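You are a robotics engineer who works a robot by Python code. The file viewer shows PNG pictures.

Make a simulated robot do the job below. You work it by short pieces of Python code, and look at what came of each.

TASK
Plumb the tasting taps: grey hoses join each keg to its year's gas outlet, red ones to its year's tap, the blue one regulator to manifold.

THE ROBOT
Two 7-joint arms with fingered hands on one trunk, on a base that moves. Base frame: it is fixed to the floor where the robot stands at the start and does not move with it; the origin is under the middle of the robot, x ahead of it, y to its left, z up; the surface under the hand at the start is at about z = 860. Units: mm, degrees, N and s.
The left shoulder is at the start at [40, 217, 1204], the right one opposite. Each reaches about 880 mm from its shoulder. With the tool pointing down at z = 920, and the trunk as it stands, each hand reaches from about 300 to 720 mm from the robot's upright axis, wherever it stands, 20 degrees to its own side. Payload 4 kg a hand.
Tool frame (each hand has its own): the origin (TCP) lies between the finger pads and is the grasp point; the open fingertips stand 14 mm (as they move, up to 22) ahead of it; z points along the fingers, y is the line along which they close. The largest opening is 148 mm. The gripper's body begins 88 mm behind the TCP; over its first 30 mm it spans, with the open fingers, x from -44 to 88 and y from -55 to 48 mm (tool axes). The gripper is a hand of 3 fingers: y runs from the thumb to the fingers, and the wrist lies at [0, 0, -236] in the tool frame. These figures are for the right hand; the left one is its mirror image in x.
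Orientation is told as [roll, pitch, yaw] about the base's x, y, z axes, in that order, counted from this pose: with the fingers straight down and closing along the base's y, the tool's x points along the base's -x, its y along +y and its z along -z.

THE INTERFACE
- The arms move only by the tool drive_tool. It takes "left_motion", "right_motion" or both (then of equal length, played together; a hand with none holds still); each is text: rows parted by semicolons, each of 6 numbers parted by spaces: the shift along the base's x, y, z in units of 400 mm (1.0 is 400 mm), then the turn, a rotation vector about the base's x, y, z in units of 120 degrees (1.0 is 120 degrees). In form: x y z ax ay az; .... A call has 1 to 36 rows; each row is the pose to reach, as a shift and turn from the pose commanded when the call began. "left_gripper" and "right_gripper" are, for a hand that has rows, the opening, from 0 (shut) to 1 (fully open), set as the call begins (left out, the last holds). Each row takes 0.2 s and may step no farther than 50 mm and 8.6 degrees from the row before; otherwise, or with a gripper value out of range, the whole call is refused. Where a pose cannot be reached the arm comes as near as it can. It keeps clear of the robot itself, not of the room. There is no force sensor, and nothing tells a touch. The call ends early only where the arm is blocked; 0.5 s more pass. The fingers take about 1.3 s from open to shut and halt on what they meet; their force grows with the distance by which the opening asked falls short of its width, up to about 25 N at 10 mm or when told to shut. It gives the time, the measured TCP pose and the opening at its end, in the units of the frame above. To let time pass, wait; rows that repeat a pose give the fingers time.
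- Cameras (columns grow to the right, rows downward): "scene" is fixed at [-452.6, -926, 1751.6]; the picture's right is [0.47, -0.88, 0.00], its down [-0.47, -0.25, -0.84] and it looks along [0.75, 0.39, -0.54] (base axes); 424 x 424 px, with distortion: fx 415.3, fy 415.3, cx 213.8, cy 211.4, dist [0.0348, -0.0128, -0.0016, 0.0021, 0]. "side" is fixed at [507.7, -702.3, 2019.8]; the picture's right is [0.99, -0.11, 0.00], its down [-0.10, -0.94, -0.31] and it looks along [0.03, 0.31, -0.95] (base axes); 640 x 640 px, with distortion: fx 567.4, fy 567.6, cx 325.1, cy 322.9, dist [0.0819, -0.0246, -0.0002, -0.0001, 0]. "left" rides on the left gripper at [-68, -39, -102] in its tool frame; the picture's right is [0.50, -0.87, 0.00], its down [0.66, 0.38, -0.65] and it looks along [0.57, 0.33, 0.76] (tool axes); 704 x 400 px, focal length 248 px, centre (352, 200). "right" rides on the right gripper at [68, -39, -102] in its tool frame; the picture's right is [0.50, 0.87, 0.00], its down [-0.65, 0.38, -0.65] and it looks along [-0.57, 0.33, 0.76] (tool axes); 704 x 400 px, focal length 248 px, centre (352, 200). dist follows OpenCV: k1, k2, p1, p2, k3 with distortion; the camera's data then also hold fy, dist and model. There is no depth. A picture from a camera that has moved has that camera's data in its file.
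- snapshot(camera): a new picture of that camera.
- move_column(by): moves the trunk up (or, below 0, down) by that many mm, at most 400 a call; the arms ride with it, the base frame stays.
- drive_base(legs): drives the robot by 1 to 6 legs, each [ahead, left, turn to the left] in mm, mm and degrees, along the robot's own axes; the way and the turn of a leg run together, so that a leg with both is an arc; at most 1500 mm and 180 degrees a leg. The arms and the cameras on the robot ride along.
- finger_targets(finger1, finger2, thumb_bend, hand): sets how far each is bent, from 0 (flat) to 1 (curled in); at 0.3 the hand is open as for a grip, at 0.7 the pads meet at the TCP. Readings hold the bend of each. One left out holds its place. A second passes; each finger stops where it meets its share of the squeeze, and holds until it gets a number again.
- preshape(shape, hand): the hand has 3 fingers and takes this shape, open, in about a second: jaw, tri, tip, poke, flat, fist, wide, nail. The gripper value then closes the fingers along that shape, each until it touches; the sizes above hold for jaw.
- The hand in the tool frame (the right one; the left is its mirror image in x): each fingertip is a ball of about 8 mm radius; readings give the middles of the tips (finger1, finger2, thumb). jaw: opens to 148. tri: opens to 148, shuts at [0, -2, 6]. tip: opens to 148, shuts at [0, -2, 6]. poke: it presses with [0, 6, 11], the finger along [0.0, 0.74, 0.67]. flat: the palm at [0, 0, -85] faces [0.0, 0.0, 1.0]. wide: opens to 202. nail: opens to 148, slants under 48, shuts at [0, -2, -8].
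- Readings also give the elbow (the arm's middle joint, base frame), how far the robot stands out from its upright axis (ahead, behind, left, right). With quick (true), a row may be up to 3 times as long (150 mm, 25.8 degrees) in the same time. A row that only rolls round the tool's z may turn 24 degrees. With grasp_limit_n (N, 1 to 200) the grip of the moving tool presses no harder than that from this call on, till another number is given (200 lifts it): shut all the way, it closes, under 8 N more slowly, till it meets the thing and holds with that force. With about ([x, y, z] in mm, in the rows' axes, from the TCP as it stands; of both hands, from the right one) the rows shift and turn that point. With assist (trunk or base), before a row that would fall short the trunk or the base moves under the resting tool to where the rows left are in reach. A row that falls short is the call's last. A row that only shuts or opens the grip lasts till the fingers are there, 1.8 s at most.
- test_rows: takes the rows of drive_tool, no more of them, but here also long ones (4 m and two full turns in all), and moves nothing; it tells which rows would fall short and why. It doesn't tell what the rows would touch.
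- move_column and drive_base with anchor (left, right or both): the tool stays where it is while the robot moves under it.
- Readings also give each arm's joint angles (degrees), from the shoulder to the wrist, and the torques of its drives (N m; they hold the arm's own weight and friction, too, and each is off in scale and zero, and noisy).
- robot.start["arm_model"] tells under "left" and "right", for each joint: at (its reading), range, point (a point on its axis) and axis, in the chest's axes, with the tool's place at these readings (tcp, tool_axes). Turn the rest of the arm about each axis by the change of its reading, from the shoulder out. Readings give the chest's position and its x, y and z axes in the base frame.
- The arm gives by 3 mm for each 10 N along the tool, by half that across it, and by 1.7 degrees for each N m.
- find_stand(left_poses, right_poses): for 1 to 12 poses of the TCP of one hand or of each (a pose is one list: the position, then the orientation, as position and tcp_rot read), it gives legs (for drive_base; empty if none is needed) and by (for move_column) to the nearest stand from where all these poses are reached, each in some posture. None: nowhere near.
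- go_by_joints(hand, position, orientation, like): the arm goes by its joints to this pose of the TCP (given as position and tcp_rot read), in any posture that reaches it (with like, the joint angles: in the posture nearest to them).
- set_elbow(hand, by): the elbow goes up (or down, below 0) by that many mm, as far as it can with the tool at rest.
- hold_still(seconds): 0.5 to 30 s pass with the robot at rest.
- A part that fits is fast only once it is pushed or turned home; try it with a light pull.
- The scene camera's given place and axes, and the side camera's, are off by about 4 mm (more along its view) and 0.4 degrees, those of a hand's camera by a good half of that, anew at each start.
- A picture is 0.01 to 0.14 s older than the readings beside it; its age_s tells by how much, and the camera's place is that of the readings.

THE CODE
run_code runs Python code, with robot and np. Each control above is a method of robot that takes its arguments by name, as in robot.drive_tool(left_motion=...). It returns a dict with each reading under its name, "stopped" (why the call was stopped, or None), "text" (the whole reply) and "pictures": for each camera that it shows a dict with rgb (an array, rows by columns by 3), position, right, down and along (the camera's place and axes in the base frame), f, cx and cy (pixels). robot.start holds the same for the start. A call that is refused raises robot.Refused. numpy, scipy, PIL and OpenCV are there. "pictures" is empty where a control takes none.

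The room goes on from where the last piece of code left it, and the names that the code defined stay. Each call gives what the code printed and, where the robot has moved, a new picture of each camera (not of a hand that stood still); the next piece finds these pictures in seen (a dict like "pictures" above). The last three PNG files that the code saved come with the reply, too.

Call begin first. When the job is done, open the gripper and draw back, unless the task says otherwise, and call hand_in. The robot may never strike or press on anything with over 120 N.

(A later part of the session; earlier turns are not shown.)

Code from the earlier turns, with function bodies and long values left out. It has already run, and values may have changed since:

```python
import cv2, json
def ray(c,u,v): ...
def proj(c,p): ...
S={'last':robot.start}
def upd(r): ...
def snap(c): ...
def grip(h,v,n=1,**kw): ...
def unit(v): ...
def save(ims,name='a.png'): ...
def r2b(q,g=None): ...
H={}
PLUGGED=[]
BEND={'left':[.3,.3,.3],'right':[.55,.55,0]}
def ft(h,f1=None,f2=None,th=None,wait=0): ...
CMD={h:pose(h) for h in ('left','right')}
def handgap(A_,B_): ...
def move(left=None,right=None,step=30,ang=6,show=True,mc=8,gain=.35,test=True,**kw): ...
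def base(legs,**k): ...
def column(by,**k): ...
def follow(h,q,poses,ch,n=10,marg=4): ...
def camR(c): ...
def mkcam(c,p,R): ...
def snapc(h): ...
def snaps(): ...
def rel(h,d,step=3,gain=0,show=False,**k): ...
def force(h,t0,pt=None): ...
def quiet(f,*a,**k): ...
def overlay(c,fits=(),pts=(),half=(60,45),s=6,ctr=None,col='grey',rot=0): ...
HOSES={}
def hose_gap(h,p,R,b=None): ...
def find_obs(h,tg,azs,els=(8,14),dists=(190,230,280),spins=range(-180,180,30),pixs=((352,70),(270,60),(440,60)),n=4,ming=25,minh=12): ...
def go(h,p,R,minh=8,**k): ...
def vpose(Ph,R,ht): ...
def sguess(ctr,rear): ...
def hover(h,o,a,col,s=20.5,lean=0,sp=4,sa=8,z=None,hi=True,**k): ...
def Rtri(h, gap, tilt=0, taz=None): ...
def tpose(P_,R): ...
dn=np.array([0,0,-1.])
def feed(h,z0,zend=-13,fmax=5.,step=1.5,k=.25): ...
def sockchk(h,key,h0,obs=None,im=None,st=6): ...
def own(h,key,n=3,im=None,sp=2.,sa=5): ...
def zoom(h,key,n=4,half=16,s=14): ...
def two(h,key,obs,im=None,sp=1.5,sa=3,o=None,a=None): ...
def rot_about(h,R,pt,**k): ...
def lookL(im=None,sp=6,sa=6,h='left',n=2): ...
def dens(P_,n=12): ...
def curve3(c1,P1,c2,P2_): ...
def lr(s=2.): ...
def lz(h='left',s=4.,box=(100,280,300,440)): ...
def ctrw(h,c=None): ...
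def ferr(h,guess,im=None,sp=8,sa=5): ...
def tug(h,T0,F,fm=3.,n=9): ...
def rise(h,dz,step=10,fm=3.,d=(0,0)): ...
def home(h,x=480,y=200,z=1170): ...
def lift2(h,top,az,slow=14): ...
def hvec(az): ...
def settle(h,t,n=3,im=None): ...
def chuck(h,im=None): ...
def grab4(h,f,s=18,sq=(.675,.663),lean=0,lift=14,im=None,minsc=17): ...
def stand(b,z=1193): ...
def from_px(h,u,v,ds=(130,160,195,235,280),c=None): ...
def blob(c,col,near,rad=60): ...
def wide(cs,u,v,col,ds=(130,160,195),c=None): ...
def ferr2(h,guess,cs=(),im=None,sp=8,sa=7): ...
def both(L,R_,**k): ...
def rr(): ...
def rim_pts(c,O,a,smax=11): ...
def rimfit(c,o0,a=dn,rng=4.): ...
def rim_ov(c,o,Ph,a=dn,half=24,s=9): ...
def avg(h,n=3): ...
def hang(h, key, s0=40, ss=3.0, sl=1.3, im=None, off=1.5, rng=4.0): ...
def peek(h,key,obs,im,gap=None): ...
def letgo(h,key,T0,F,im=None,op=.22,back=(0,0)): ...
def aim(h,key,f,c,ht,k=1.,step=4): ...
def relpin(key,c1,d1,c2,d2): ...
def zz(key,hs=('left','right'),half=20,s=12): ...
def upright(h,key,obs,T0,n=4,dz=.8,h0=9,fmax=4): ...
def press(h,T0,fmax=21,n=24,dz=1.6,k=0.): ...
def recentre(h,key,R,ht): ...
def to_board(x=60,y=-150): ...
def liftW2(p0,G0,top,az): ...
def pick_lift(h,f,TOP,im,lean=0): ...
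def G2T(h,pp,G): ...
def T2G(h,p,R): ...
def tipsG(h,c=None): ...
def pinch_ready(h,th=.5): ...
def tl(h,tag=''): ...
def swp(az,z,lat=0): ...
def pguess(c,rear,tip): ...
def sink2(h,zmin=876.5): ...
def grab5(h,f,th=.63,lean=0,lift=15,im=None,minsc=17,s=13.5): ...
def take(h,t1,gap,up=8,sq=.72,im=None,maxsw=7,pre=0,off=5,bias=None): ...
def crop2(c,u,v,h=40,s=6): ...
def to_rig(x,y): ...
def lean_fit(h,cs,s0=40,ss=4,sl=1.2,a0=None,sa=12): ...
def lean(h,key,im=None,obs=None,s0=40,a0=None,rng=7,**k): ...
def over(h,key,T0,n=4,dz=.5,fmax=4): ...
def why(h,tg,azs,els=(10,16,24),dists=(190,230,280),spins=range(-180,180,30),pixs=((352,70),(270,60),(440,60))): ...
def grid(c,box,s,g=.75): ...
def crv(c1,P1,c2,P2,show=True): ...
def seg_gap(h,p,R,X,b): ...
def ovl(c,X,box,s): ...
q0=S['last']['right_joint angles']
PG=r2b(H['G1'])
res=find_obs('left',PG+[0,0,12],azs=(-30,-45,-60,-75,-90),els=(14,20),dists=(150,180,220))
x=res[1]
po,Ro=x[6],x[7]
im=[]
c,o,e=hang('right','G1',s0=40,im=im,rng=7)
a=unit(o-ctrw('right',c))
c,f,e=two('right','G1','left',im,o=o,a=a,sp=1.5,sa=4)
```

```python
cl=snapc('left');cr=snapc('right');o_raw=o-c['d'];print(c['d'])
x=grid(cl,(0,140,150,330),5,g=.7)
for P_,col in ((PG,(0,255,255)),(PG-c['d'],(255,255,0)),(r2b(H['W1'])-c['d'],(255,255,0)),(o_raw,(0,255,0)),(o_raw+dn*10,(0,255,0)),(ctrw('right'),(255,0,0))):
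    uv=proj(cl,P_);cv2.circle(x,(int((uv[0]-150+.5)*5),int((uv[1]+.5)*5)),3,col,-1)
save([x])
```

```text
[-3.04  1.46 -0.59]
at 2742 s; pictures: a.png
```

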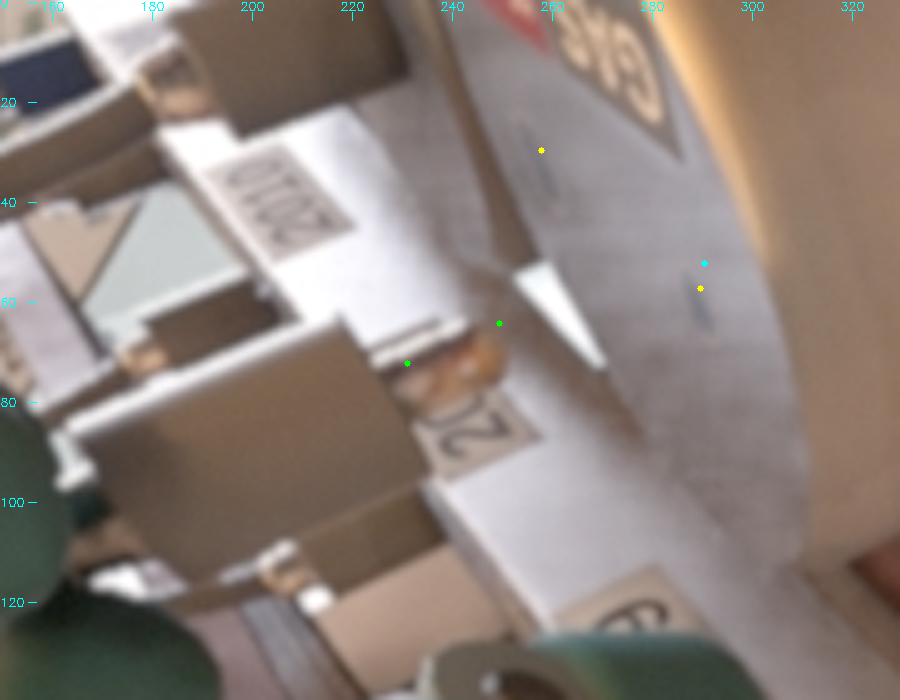

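```python
clc=mkcam(cl,cl['position']+c['d'],camR(cl))
def shiftcam(c0,d):
    x=dict(c0);x['position']=np.array(c0['position'])+d;return x
clc=shiftcam(cl,c['d'])
fr=relpin('G1',clc,np.array([-62,19.5]),c,proj(c,o)-proj(c,PG))
# pin ball: along the left ray, 9.8 mm from the front face
o_,d_=ray(clc,*(proj(clc,PG)+[-45,12.5]));tt=(PG+fr-o_)@d_;print((o_+d_*tt-PG).round(1),ctrw('right',c)-PG)
```

```text
ball [-2.7 -2.3 33.2] [0.2 0.2]
[-3.  -0.9 24.4] [-2.98 -6.32 72.94]
at 2742 s; pictures: none, as the robot has not moved
```

```python
quiet(rel,'right',[2.8,1.2,-15],step=3);upd(robot.hold_still(seconds=1))
im=[];c,o,e=hang('right','G1',s0=40,ss=1,sl=3,im=im,rng=5)
cl=snapc('left');im.append(grid(cl,(20,100,230,320),6,g=.7));save(im)
```

```text
G1 tip [-1.7 -2.   4.5] s 40.2 lat [-1.7  2.5] sc 0.42 holes 4 [-3.3  1.4 -0. ]
at 2746 s; pictures: scene, right, side, a.png
```

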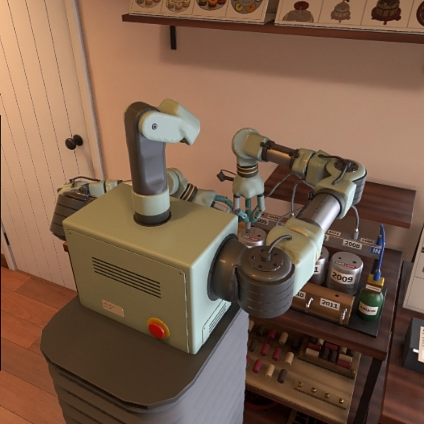

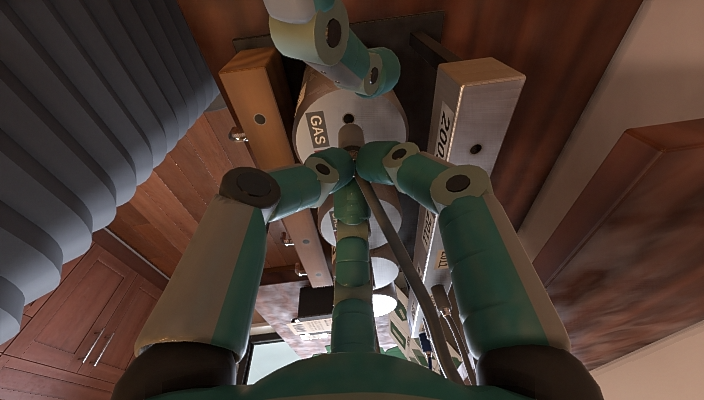

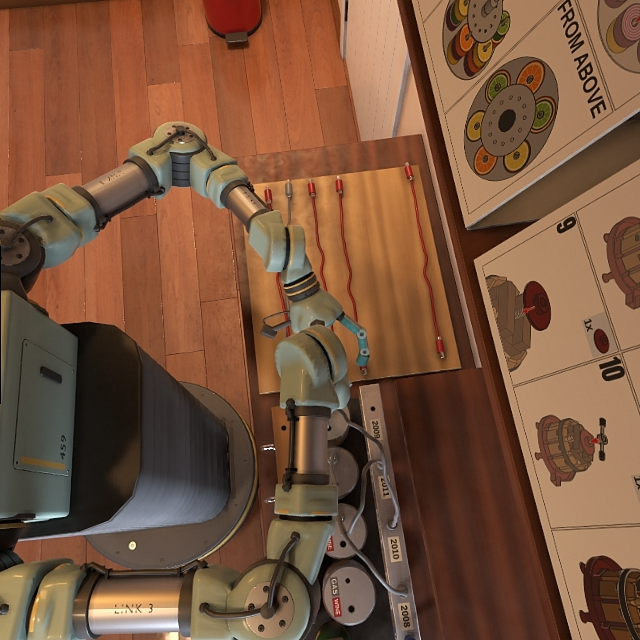

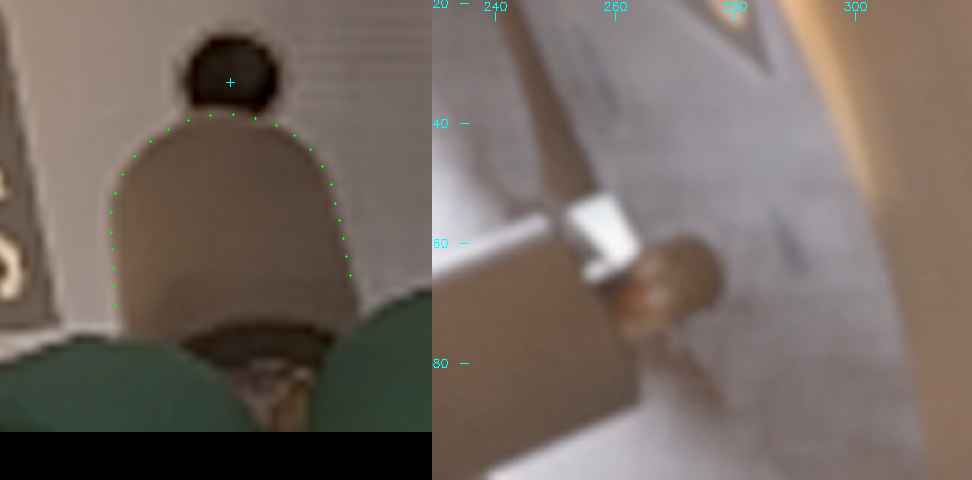

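```python
b=relpin('G1',shiftcam(cl,c['d']),np.array([-17.5,5.5]),c,np.array([-.9,7.5]))
quiet(rel,'right',[-b[0]*.8,-b[1]*.8,0]);z,F,T0=feed('right',b[2]-3.15,zend=-5.5,fmax=3,k=0)
cl=snapc('left');save([zoom('right','G1',half=20,s=12),grid(cl,(20,100,230,320),6,g=.7)])
```

```text
ball [-1.2 -0.2 10.1] [0.1 0.1]
[(np.float64(5.5), [0.9, 0.8, -1.7]), (np.float64(4.0), [0.4, 0.3, -0.8]), (np.float64(2.5), [0.1, 0.3, -0.9]), (np.float64(1.0), [0.4, 0.5, -0.9]), (np.float64(-0.5), [0.1, 1.4, -0.8]), (np.float64(-2.0), [-0.1, 1.7, 1.2]), (np.float64(-3.5), [1.0, 0.9, 2.3]), (np.float64(-5.0), [0.4, 1.0, 3.6])]
at 2752 s; pictures: scene, right, side, a.png
```

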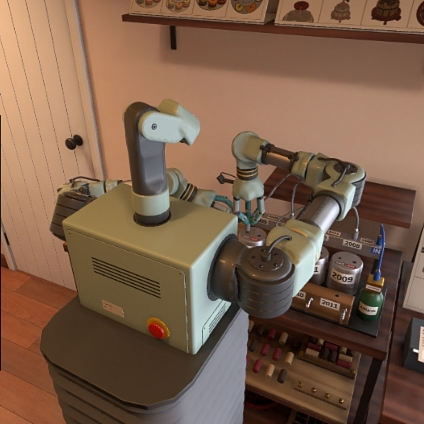

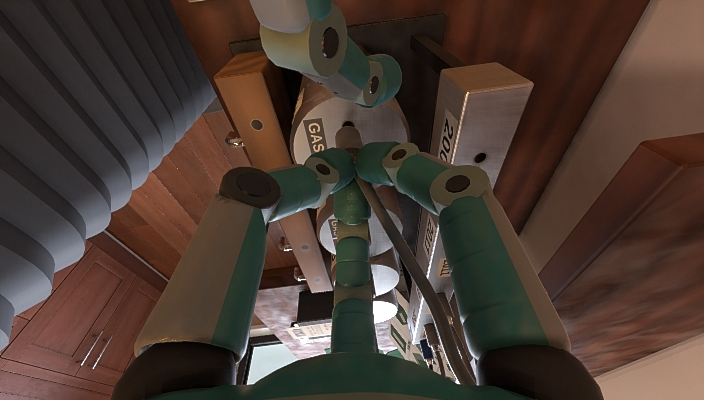

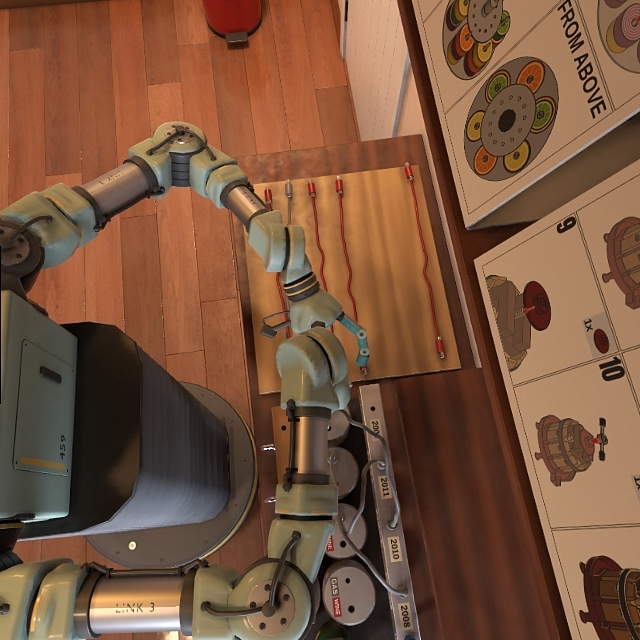

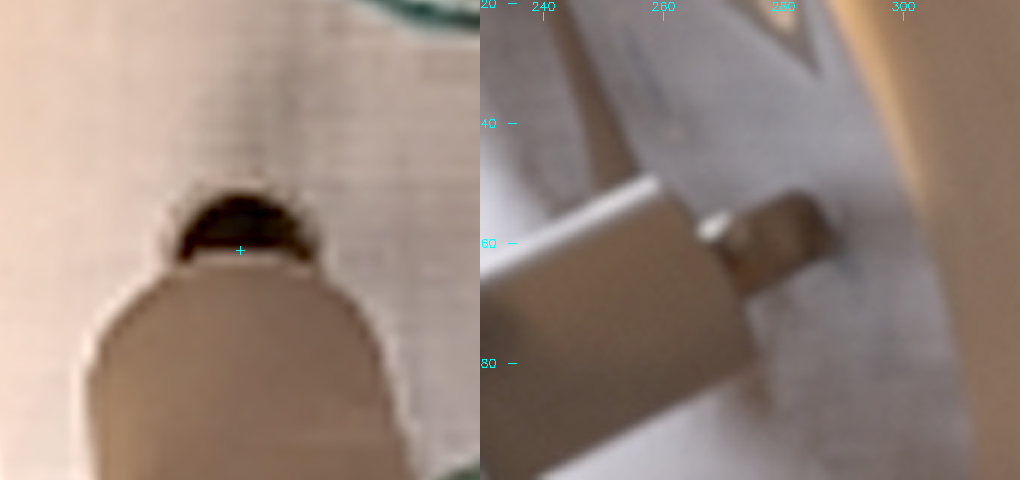

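```python
quiet(rel,'right',[0,0,2]);quiet(rel,'right',[.2,3,0],step=1.5);z,F,T0=feed('right',-2.,zend=-6.5,fmax=3.5,k=0)
cl=snapc('left');save([zoom('right','G1',half=20,s=12),grid(cl,(20,100,230,320),6,g=.7)])
```

```text
[(-3.5, [-0.0, 0.1, 1.1]), (-5.0, [0.2, 0.3, 2.8]), (-6.5, [0.2, 1.4, 5.6])]
at 2756 s; pictures: scene, right, side, a.png
```

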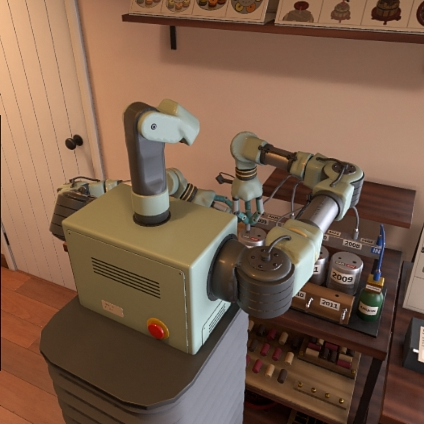

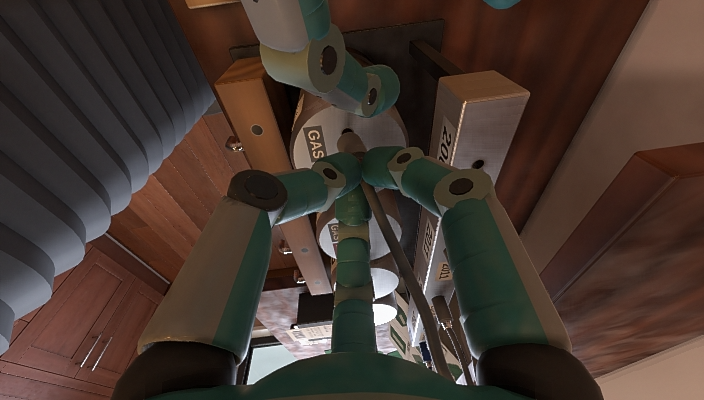

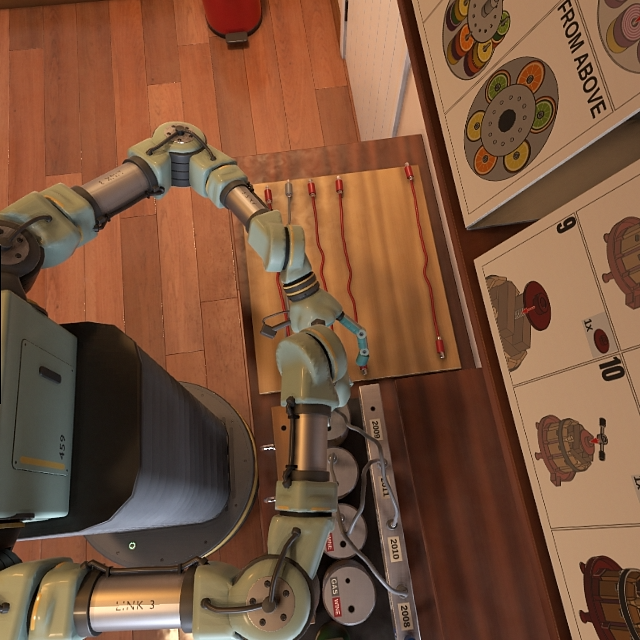

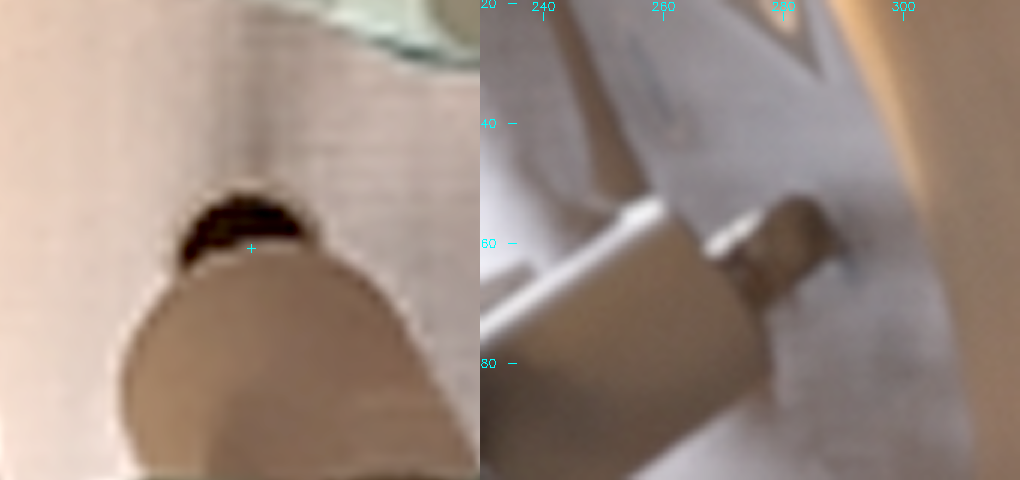

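```python
quiet(rel,'right',[0,0,8],step=2);upd(robot.hold_still(seconds=1.5));rr();print(S['last']['right_fingertips'])
im=[];c,o,e=hang('right','G1',s0=40,ss=1,sl=3,im=im,rng=5)
cl=snapc('left');im.append(grid(cl,(20,100,230,320),6,g=.7));save(im)
```

```text
left [ 563. -462. 1015.] r [35.8 37.  36.1] [56, 48, -64, 112, 93, -48, 13]
  right [ 525. -525. 1061.] r [10.3  8.8  7.9] [95, 11, -88, 94, 129, -116, 156]
[[8.7, 5.6, 5.8], [-8.4, 2.6, 6.6], [0.1, -7.9, 5.4]]
   G1 tip [ 1.4  2.2 -0.3] s 40.2 lat [1.3 3.3] sc 0.42 holes 1 [-2.2  0.6  0.5]
at 2759 s; pictures: scene, right, side, a.png
```

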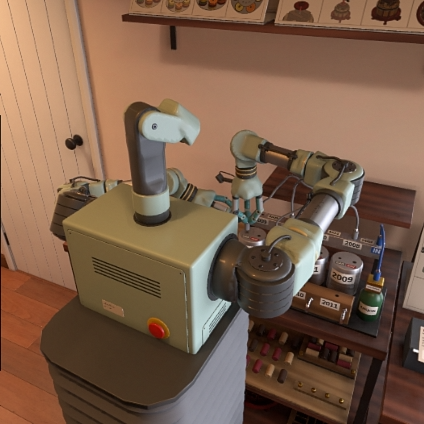

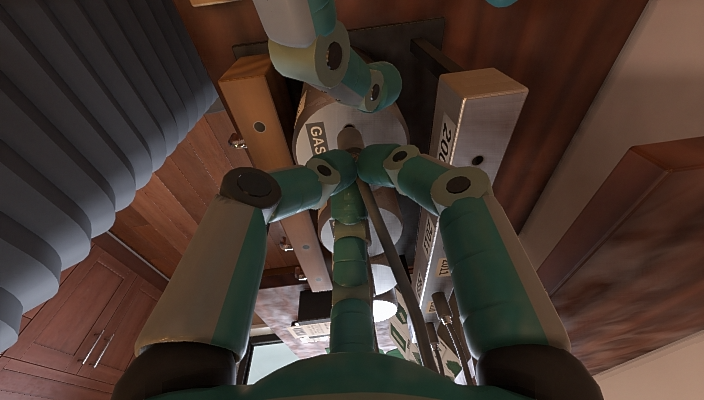

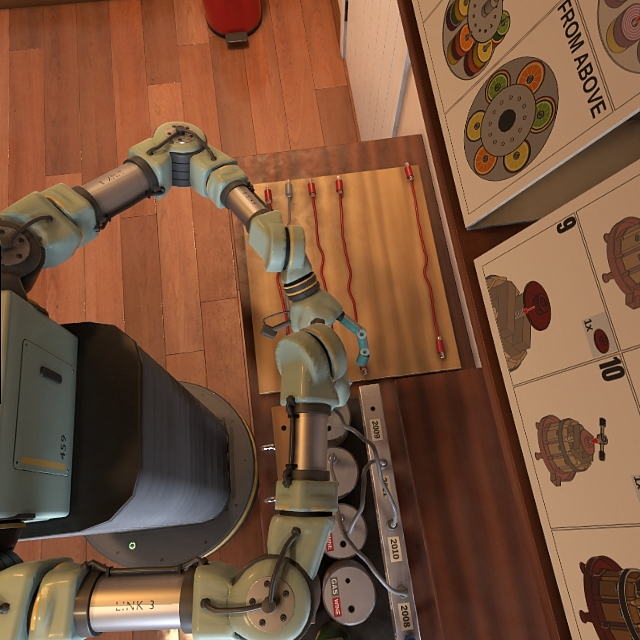

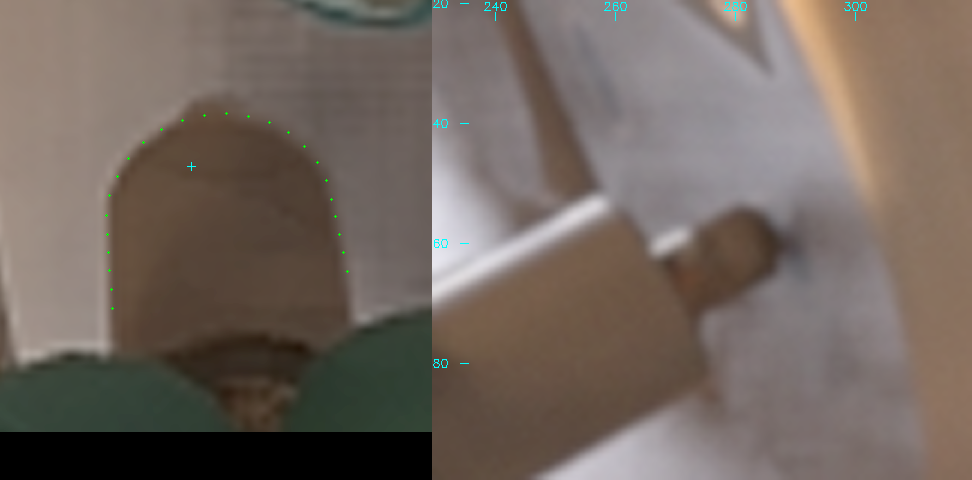

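```python
quiet(rel,'right',[0,0,4],step=2);upd(robot.hold_still(seconds=1.5))
c=avg('right');cl=snapc('left');print(c.get('nh'),c['d'],proj(c,PG));save([grid(c,(105,155,325,375),10,g=.6),grid(cl,(30,90,245,305),8,g=.7)])
```

```text
1 [-3.11  0.24  0.98] [346.65 125.84]
at 2764 s; pictures: scene, right, side, a.png
```

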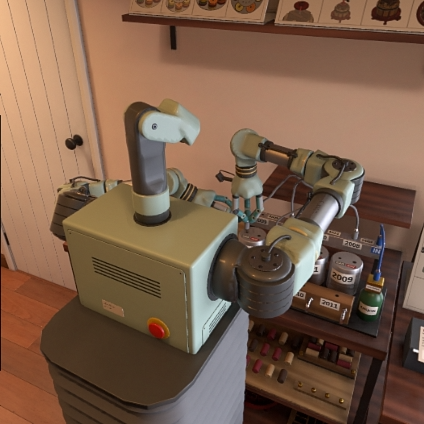

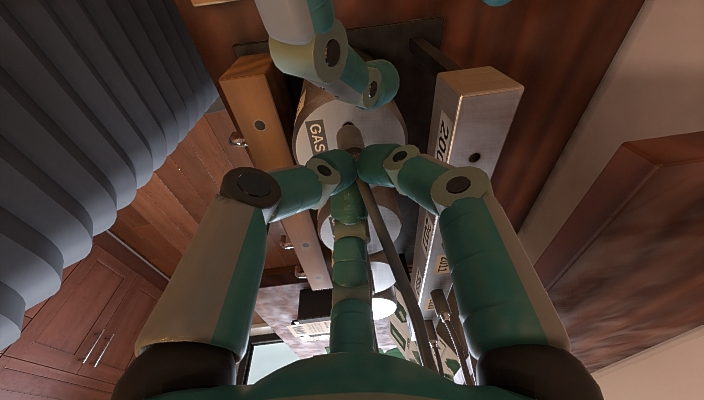

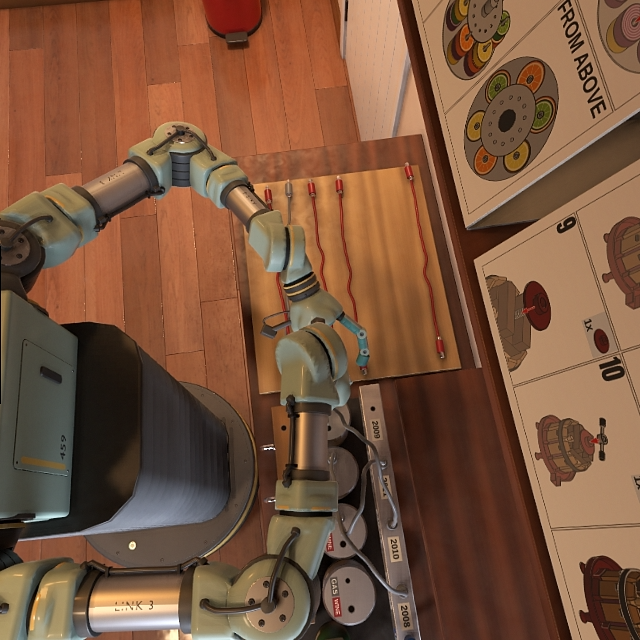

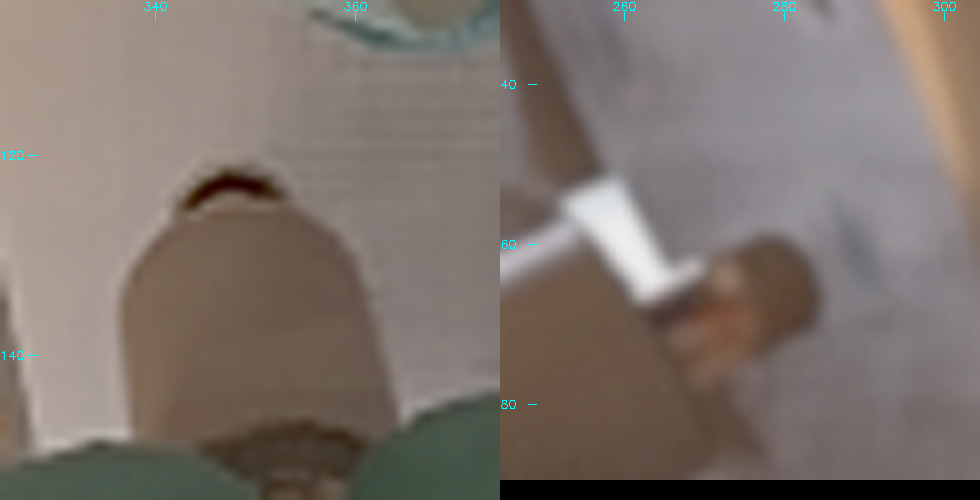

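```python
b=relpin('G1',shiftcam(cl,c['d']),np.array([-11,5.7]),c,np.array([.6,1.9]))
quiet(rel,'right',[-b[0]*.85,-b[1]*.85,0]);upd(robot.hold_still(seconds=1));z,F,T0=feed('right',b[2]-3.15,zend=-6,fmax=3,k=0)
cl=snapc('left');save([zoom('right','G1',half=20,s=12),grid(cl,(20,100,230,320),6,g=.7)])
```

```text
ball [-0.2  1.9  7.2] [0.5 0.5]
[(np.float64(2.5), [-0.4, -0.5, 0.8]), (np.float64(1.0), [-0.2, -0.2, 0.5]), (np.float64(-0.5), [-0.2, -0.2, 0.5]), (np.float64(-2.0), [-0.1, -0.0, 0.3]), (np.float64(-3.5), [-0.4, -0.6, 2.0]), (np.float64(-5.0), [-0.4, -0.4, 3.1])]
at 2769 s; pictures: scene, right, side, a.png
```

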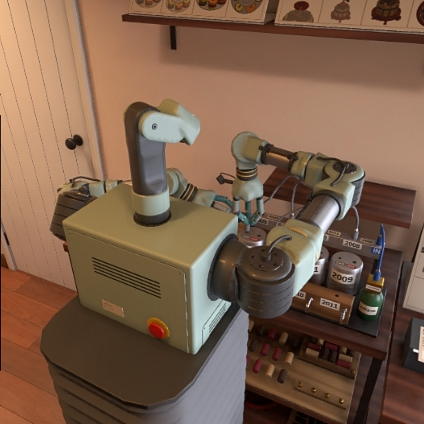

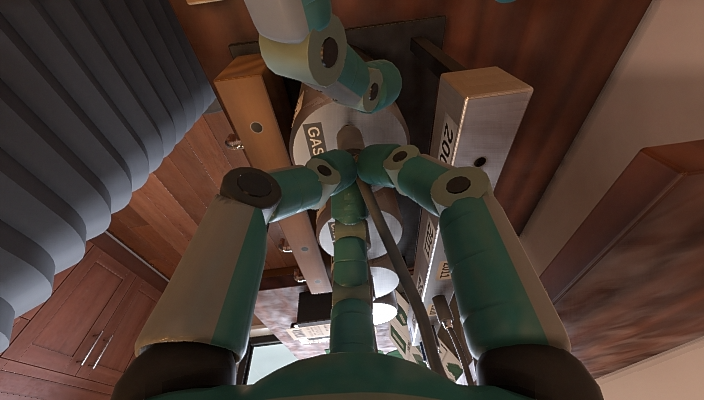

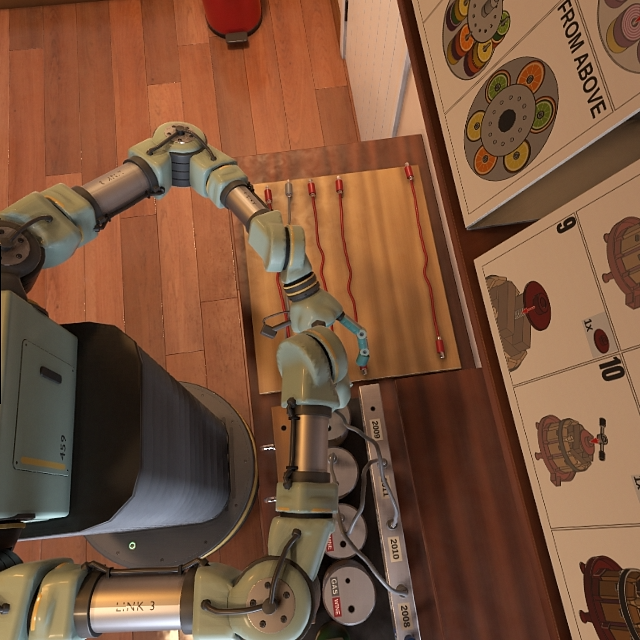

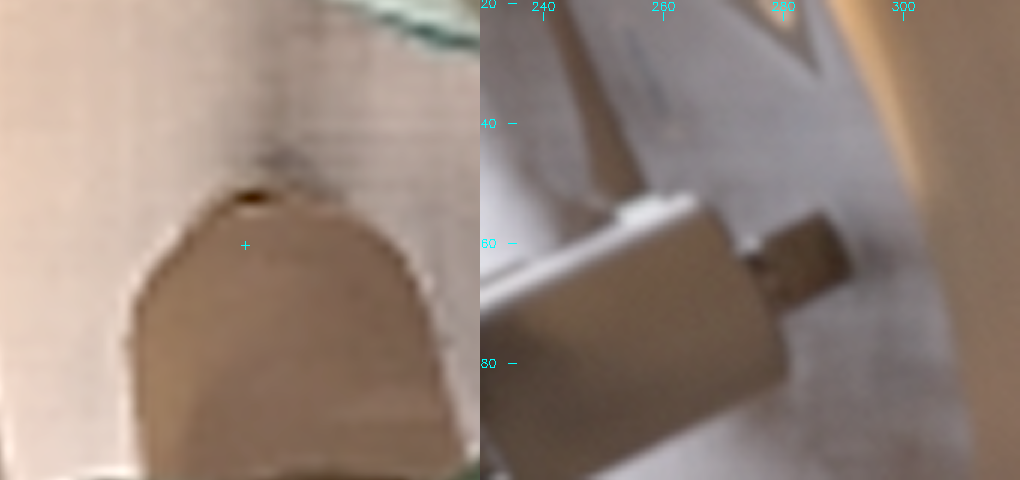

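```python
c=avg('right',2);print(c.get('nh'),c['d'],ctrw('right',c)-PG)
d=(PG-(ctrw('right')+[-3.2,1.2,0]))*[1,1,0];print(d)
for i in range(3): quiet(rel,'right',d/3+[0,0,-.7]);print(force('right',T0).round(1))
im=[grid(snapc('left'),(20,130,180,320),4,g=.7)]
ft('right',.70,.70,.695);F=press('right',T0,fmax=23);im.append(grid(snapc('left'),(20,130,180,320),4,g=.7));print(ctrw('right')-PG);save(im)
```

```text
1 [-3.14  0.86  0.75] [ 1.32 -3.39 48.54]
[-1.04  3.09 -0.  ]
[-0.1 -0.2  3.5]
[-0.4 -0.4  3.8]
[-0.2 -0.1  4.5]
  press [4.6, 5.3, 7.7, 4.7, 6.0, 11.4, 13.6, 13.2, 15.6, 11.6, 14.1, 17.7, 20.2, 24.3] lat [ 0.4 -0.5]
[ 2.07 -0.98 33.4 ]
at 2780 s; pictures: scene, right, side, a.png
```

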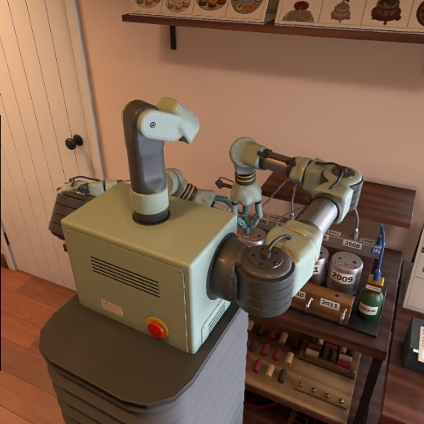

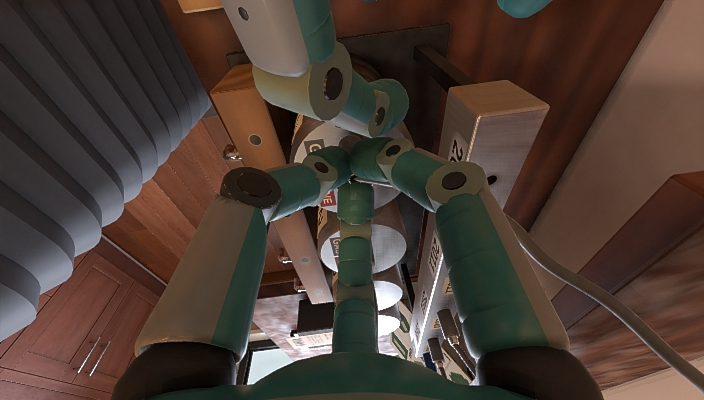

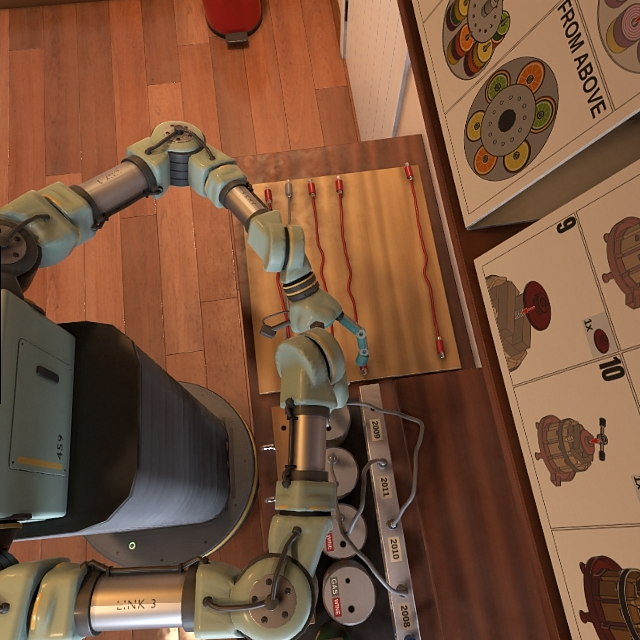

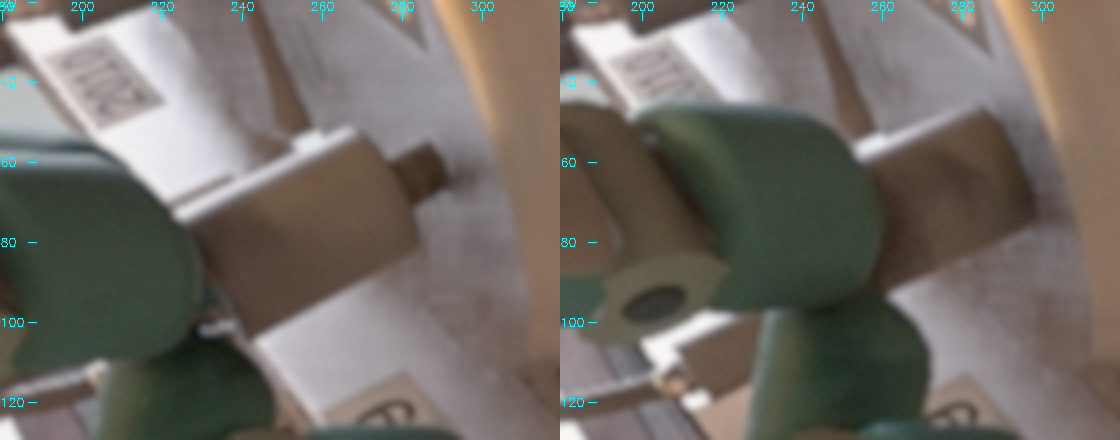

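```python
im=[];c,f=letgo('right','G1',T0,F,im);im.append(grid(snapc('left'),(20,130,180,320),4,g=.7));save(im)
```

```text
pull [8.0, 5.4, 4.8, 2.7, -2.1, -3.0]
   G1 gap 0.4 x [ 0.29 -0.2   0.41 -0.83 -3.85] sc 27.1 holes 3 [-2.62  1.01 -1.13]
at 2790 s; pictures: scene, right, side, a.png
```

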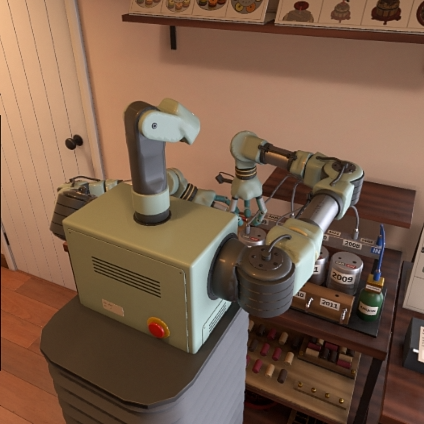

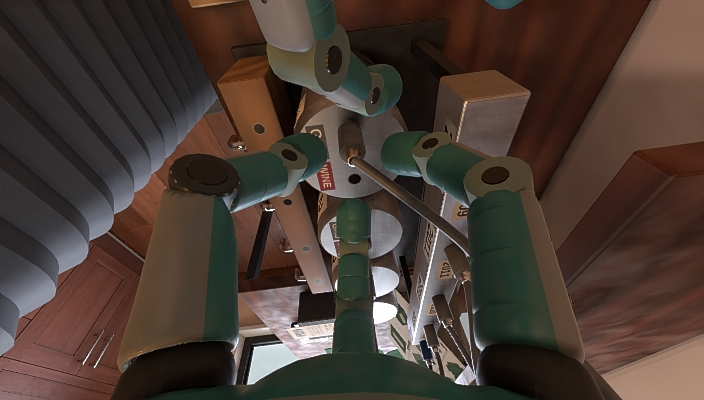

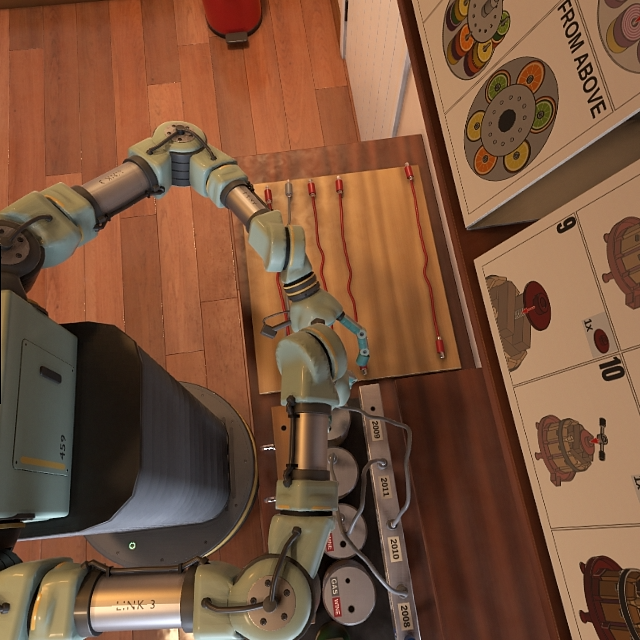

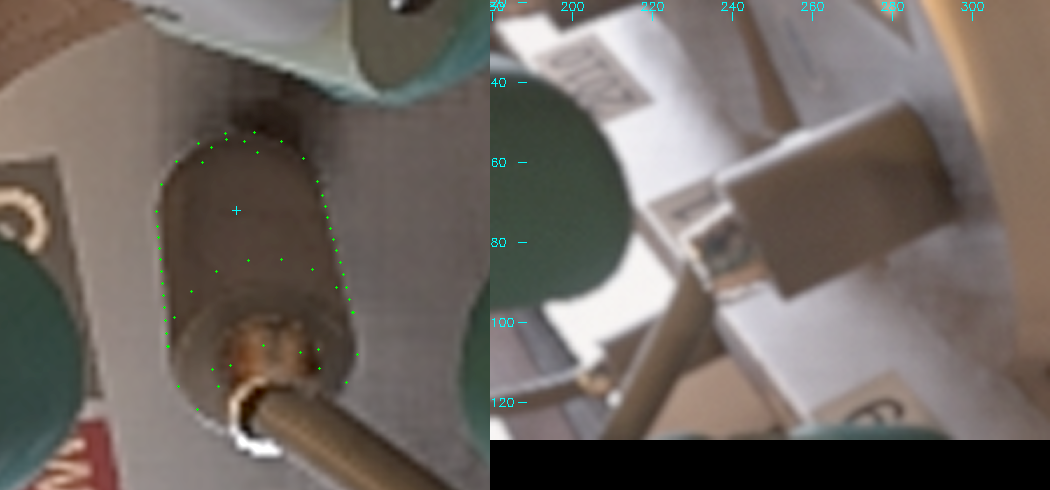

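```python
PLUGGED.append('G1')
go('left',CMD['left'][0]+[-20,110,40],None,step=15)
grip('right',.38);BEND['right']=[.55]*3;quiet(rel,'right',[0,0,22],step=8)
move(right=(CMD['right'][0]+hvec(150)*50+[0,0,40],None),step=10,show=False,mc=3)
move(right=(CMD['right'][0]+[0,0,90],None),step=14,show=False,mc=3)
b=S['last']['robot x, y, heading'];base([[-150-b[0],0,0]]);home('left',z=1230);home('right',z=1230)
cs_=snaps();csc=snap('scene');save([grid(cs_,(380,640,250,450),3.6),grid(csc,(160,340,220,410),4.5)])
```

```text
base [-148.8, -529.0, -0.1] None
plan [ 109.   54.  -78.  120.  126. -101.   71.] 0.0
left [ 331.4 -328.4 1230.2] [  29.8   -0.1 -120.1] gap 57.6 q [ 110   55  -79  121  127 -101   71] elb [ 116  -32 1344]
plan [ 108.   55.  -77.  120.  126. -101.   69.] 0.0
right [ 330.2 -730.  1230.6] [ 29.9   0.2 -60. ] gap 56.1 q [ 109   54  -78  121  126 -101   70] elb [  110 -1028  1345]
at 2806 s; pictures: scene, right, left, side, a.png
```

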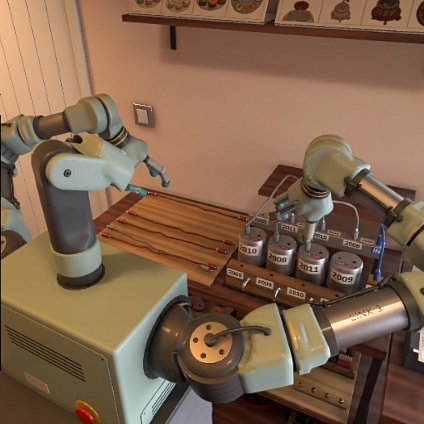

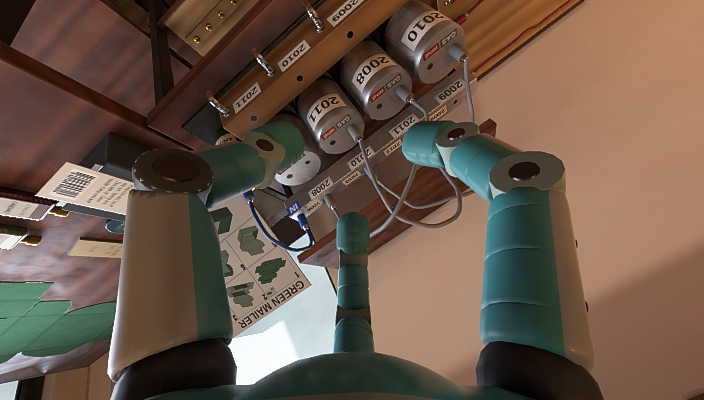

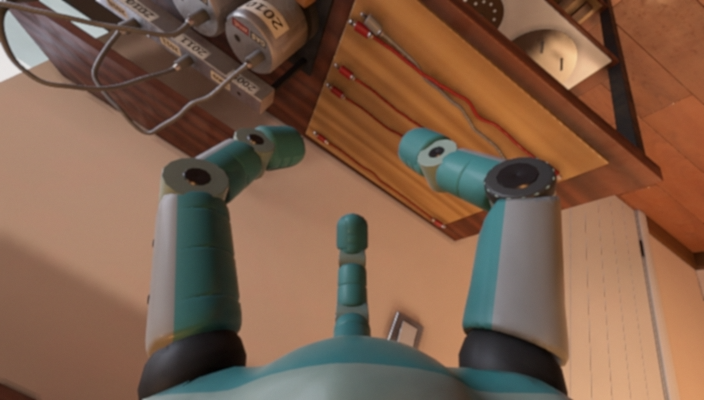

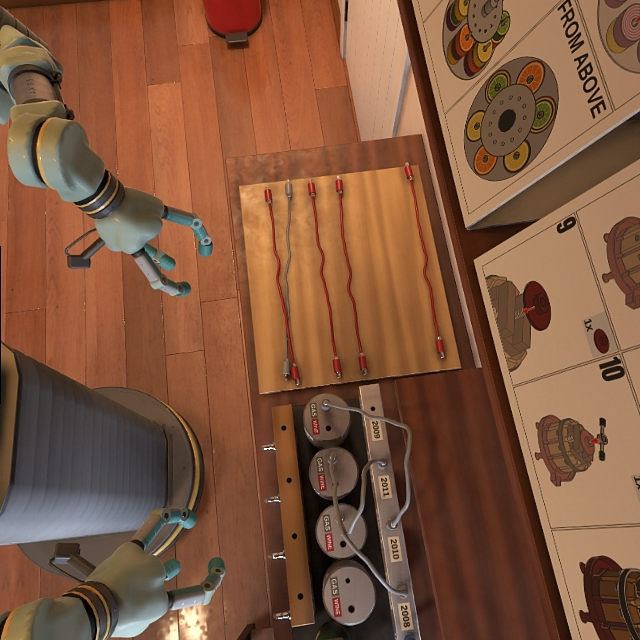

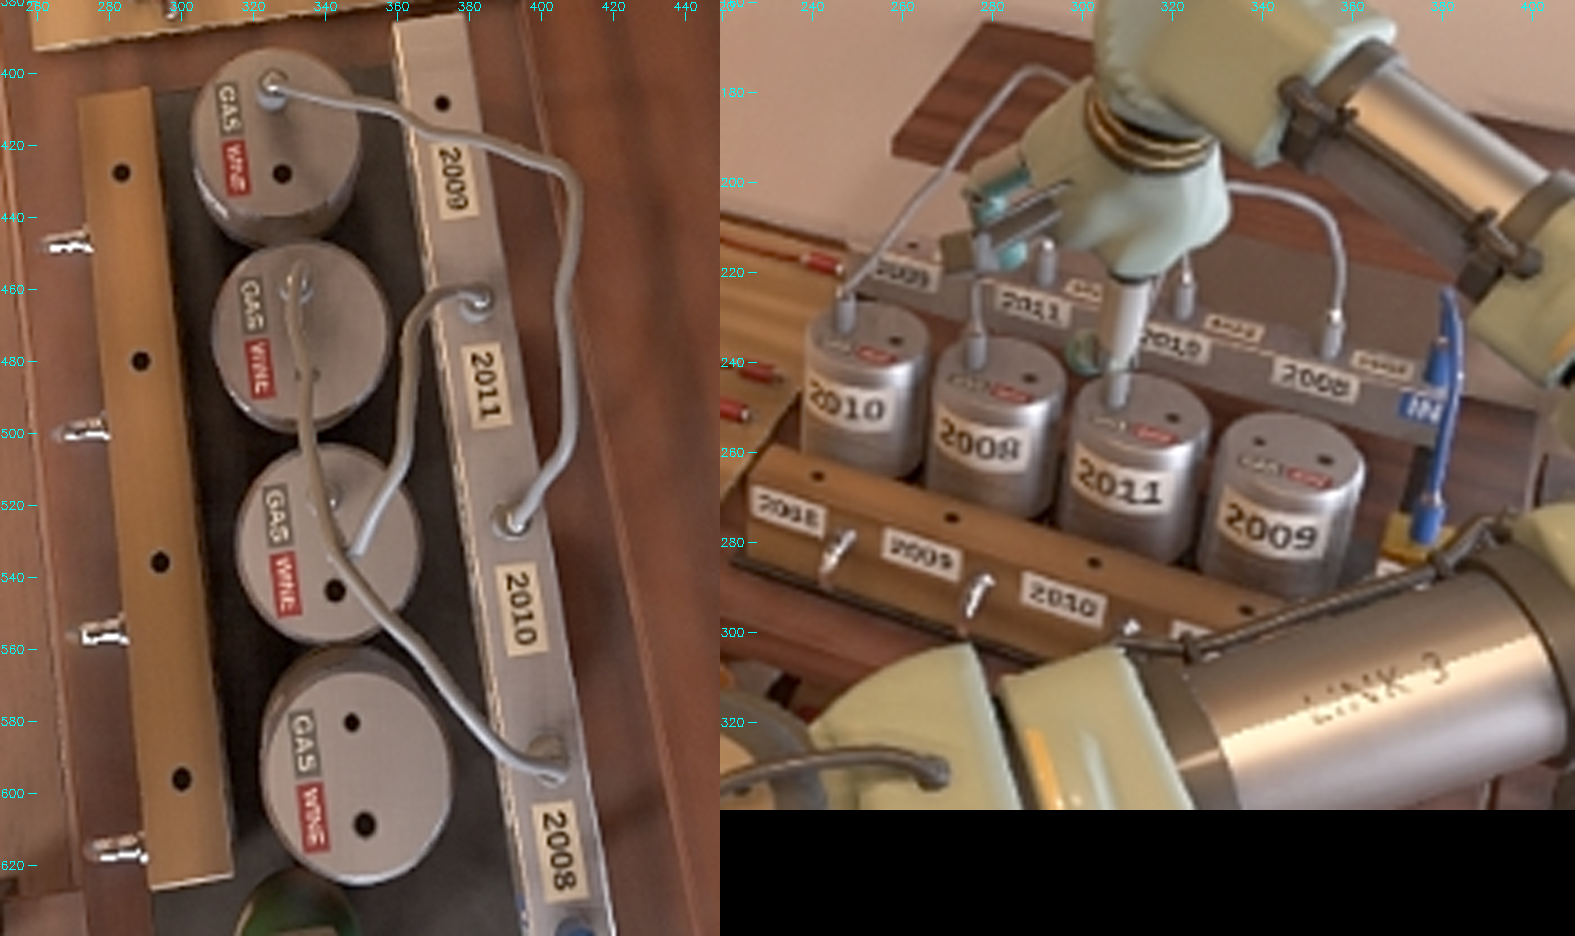

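```python
A_=crv(csc,[(255,214),(262,205),(271,194),(280,183),(288,175),(296,176)],cs_,[(326,403),(340,408),(357,410),(370,417),(390,421),(407,428),(409,440),(406,460),(408,490),(405,510),(395,523)])
HOSES['A']=dens(np.vstack([[522,-522,1042],A_,[630,-670,1150],[622,-712,1110],[611,-730,1067]]),4)
b=S['last']['robot x, y, heading'];base([[0,-150-b[1],-b[2]],[20-b[0],0,0]]);column(1190-S['last']['chest position'][2])
S['side']=snaps();x=S['side']['rgb'][140:400,220:480];save([cv2.resize(x,None,fx=3,fy=3,interpolation=cv2.INTER_CUBIC)])
```

```text
[([548, -538, 1064], np.float64(0.1)), ([577, -548, 1083], np.float64(0.1)), ([595, -568, 1118], np.float64(0.2)), ([628, -582, 1144], np.float64(0.0)), ([642, -600, 1169], np.float64(0.2)), ([637, -626, 1174], np.float64(0.6))]
base [23.1, -158.8, -0.4] None
chest [26.3, -155.6, 1189.4] None
at 2812 s; pictures: scene, right, left, side, a.png
```

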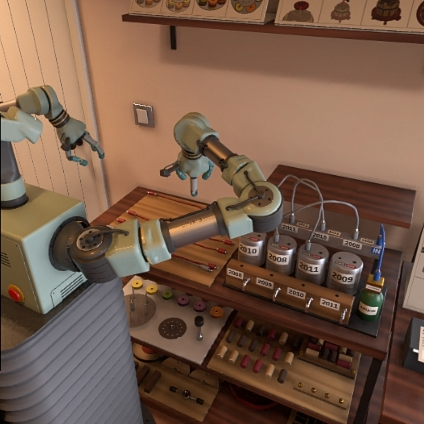

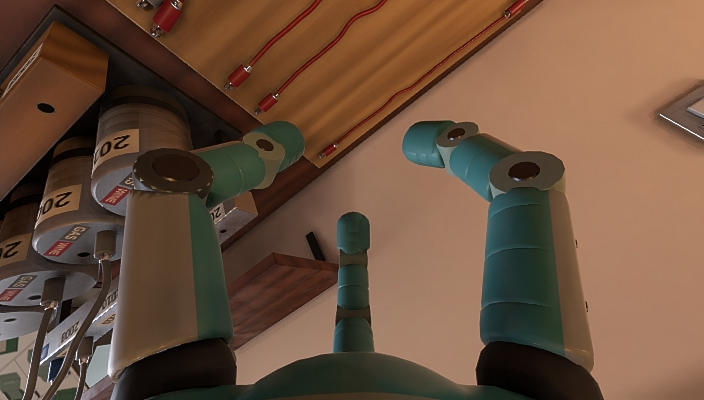

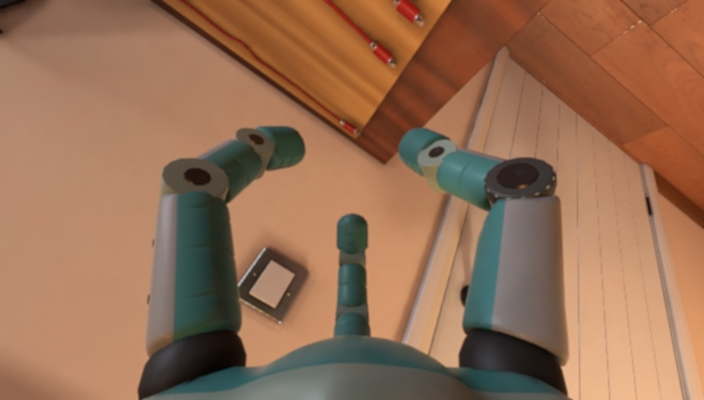

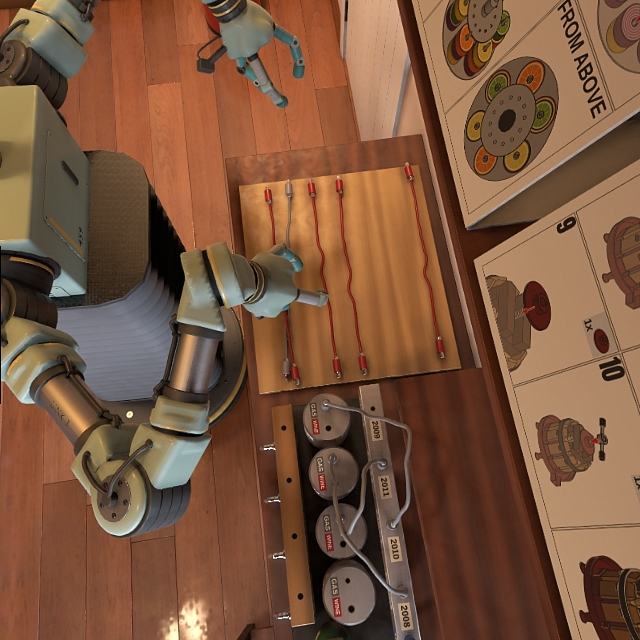

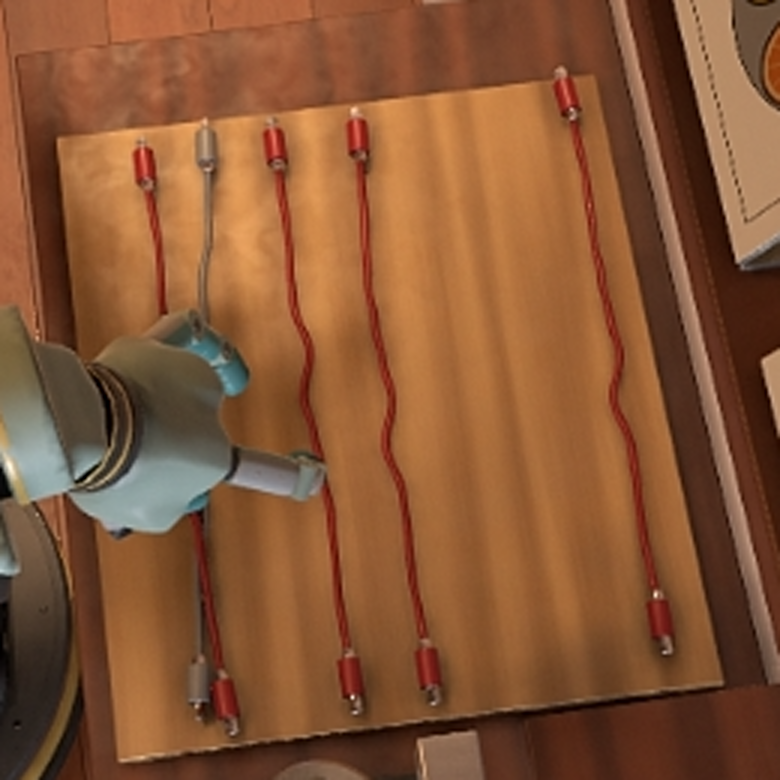

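```python
h='left';o,a=sguess((144,160),(148,184));print(o,a)
move(right=tpose([520,-330,1120],Rtri('right',65,32)),step=20,show=False);grip('right',.5);BEND['right']=[.51]*3
pinch_ready(h);c,f=hover(h,o,a,'red',s=13.5)
save([overlay(c,[f],half=(60,50),s=6,col='red')])
```

```text
[446.26  15.84 875.7 ] [-0.07  1.    0.  ]
left hover [447.35   4.59 875.9 ] [-0.04  1.    0.03] 32.9
at 2823 s; pictures: scene, right, left, side, a.png
```

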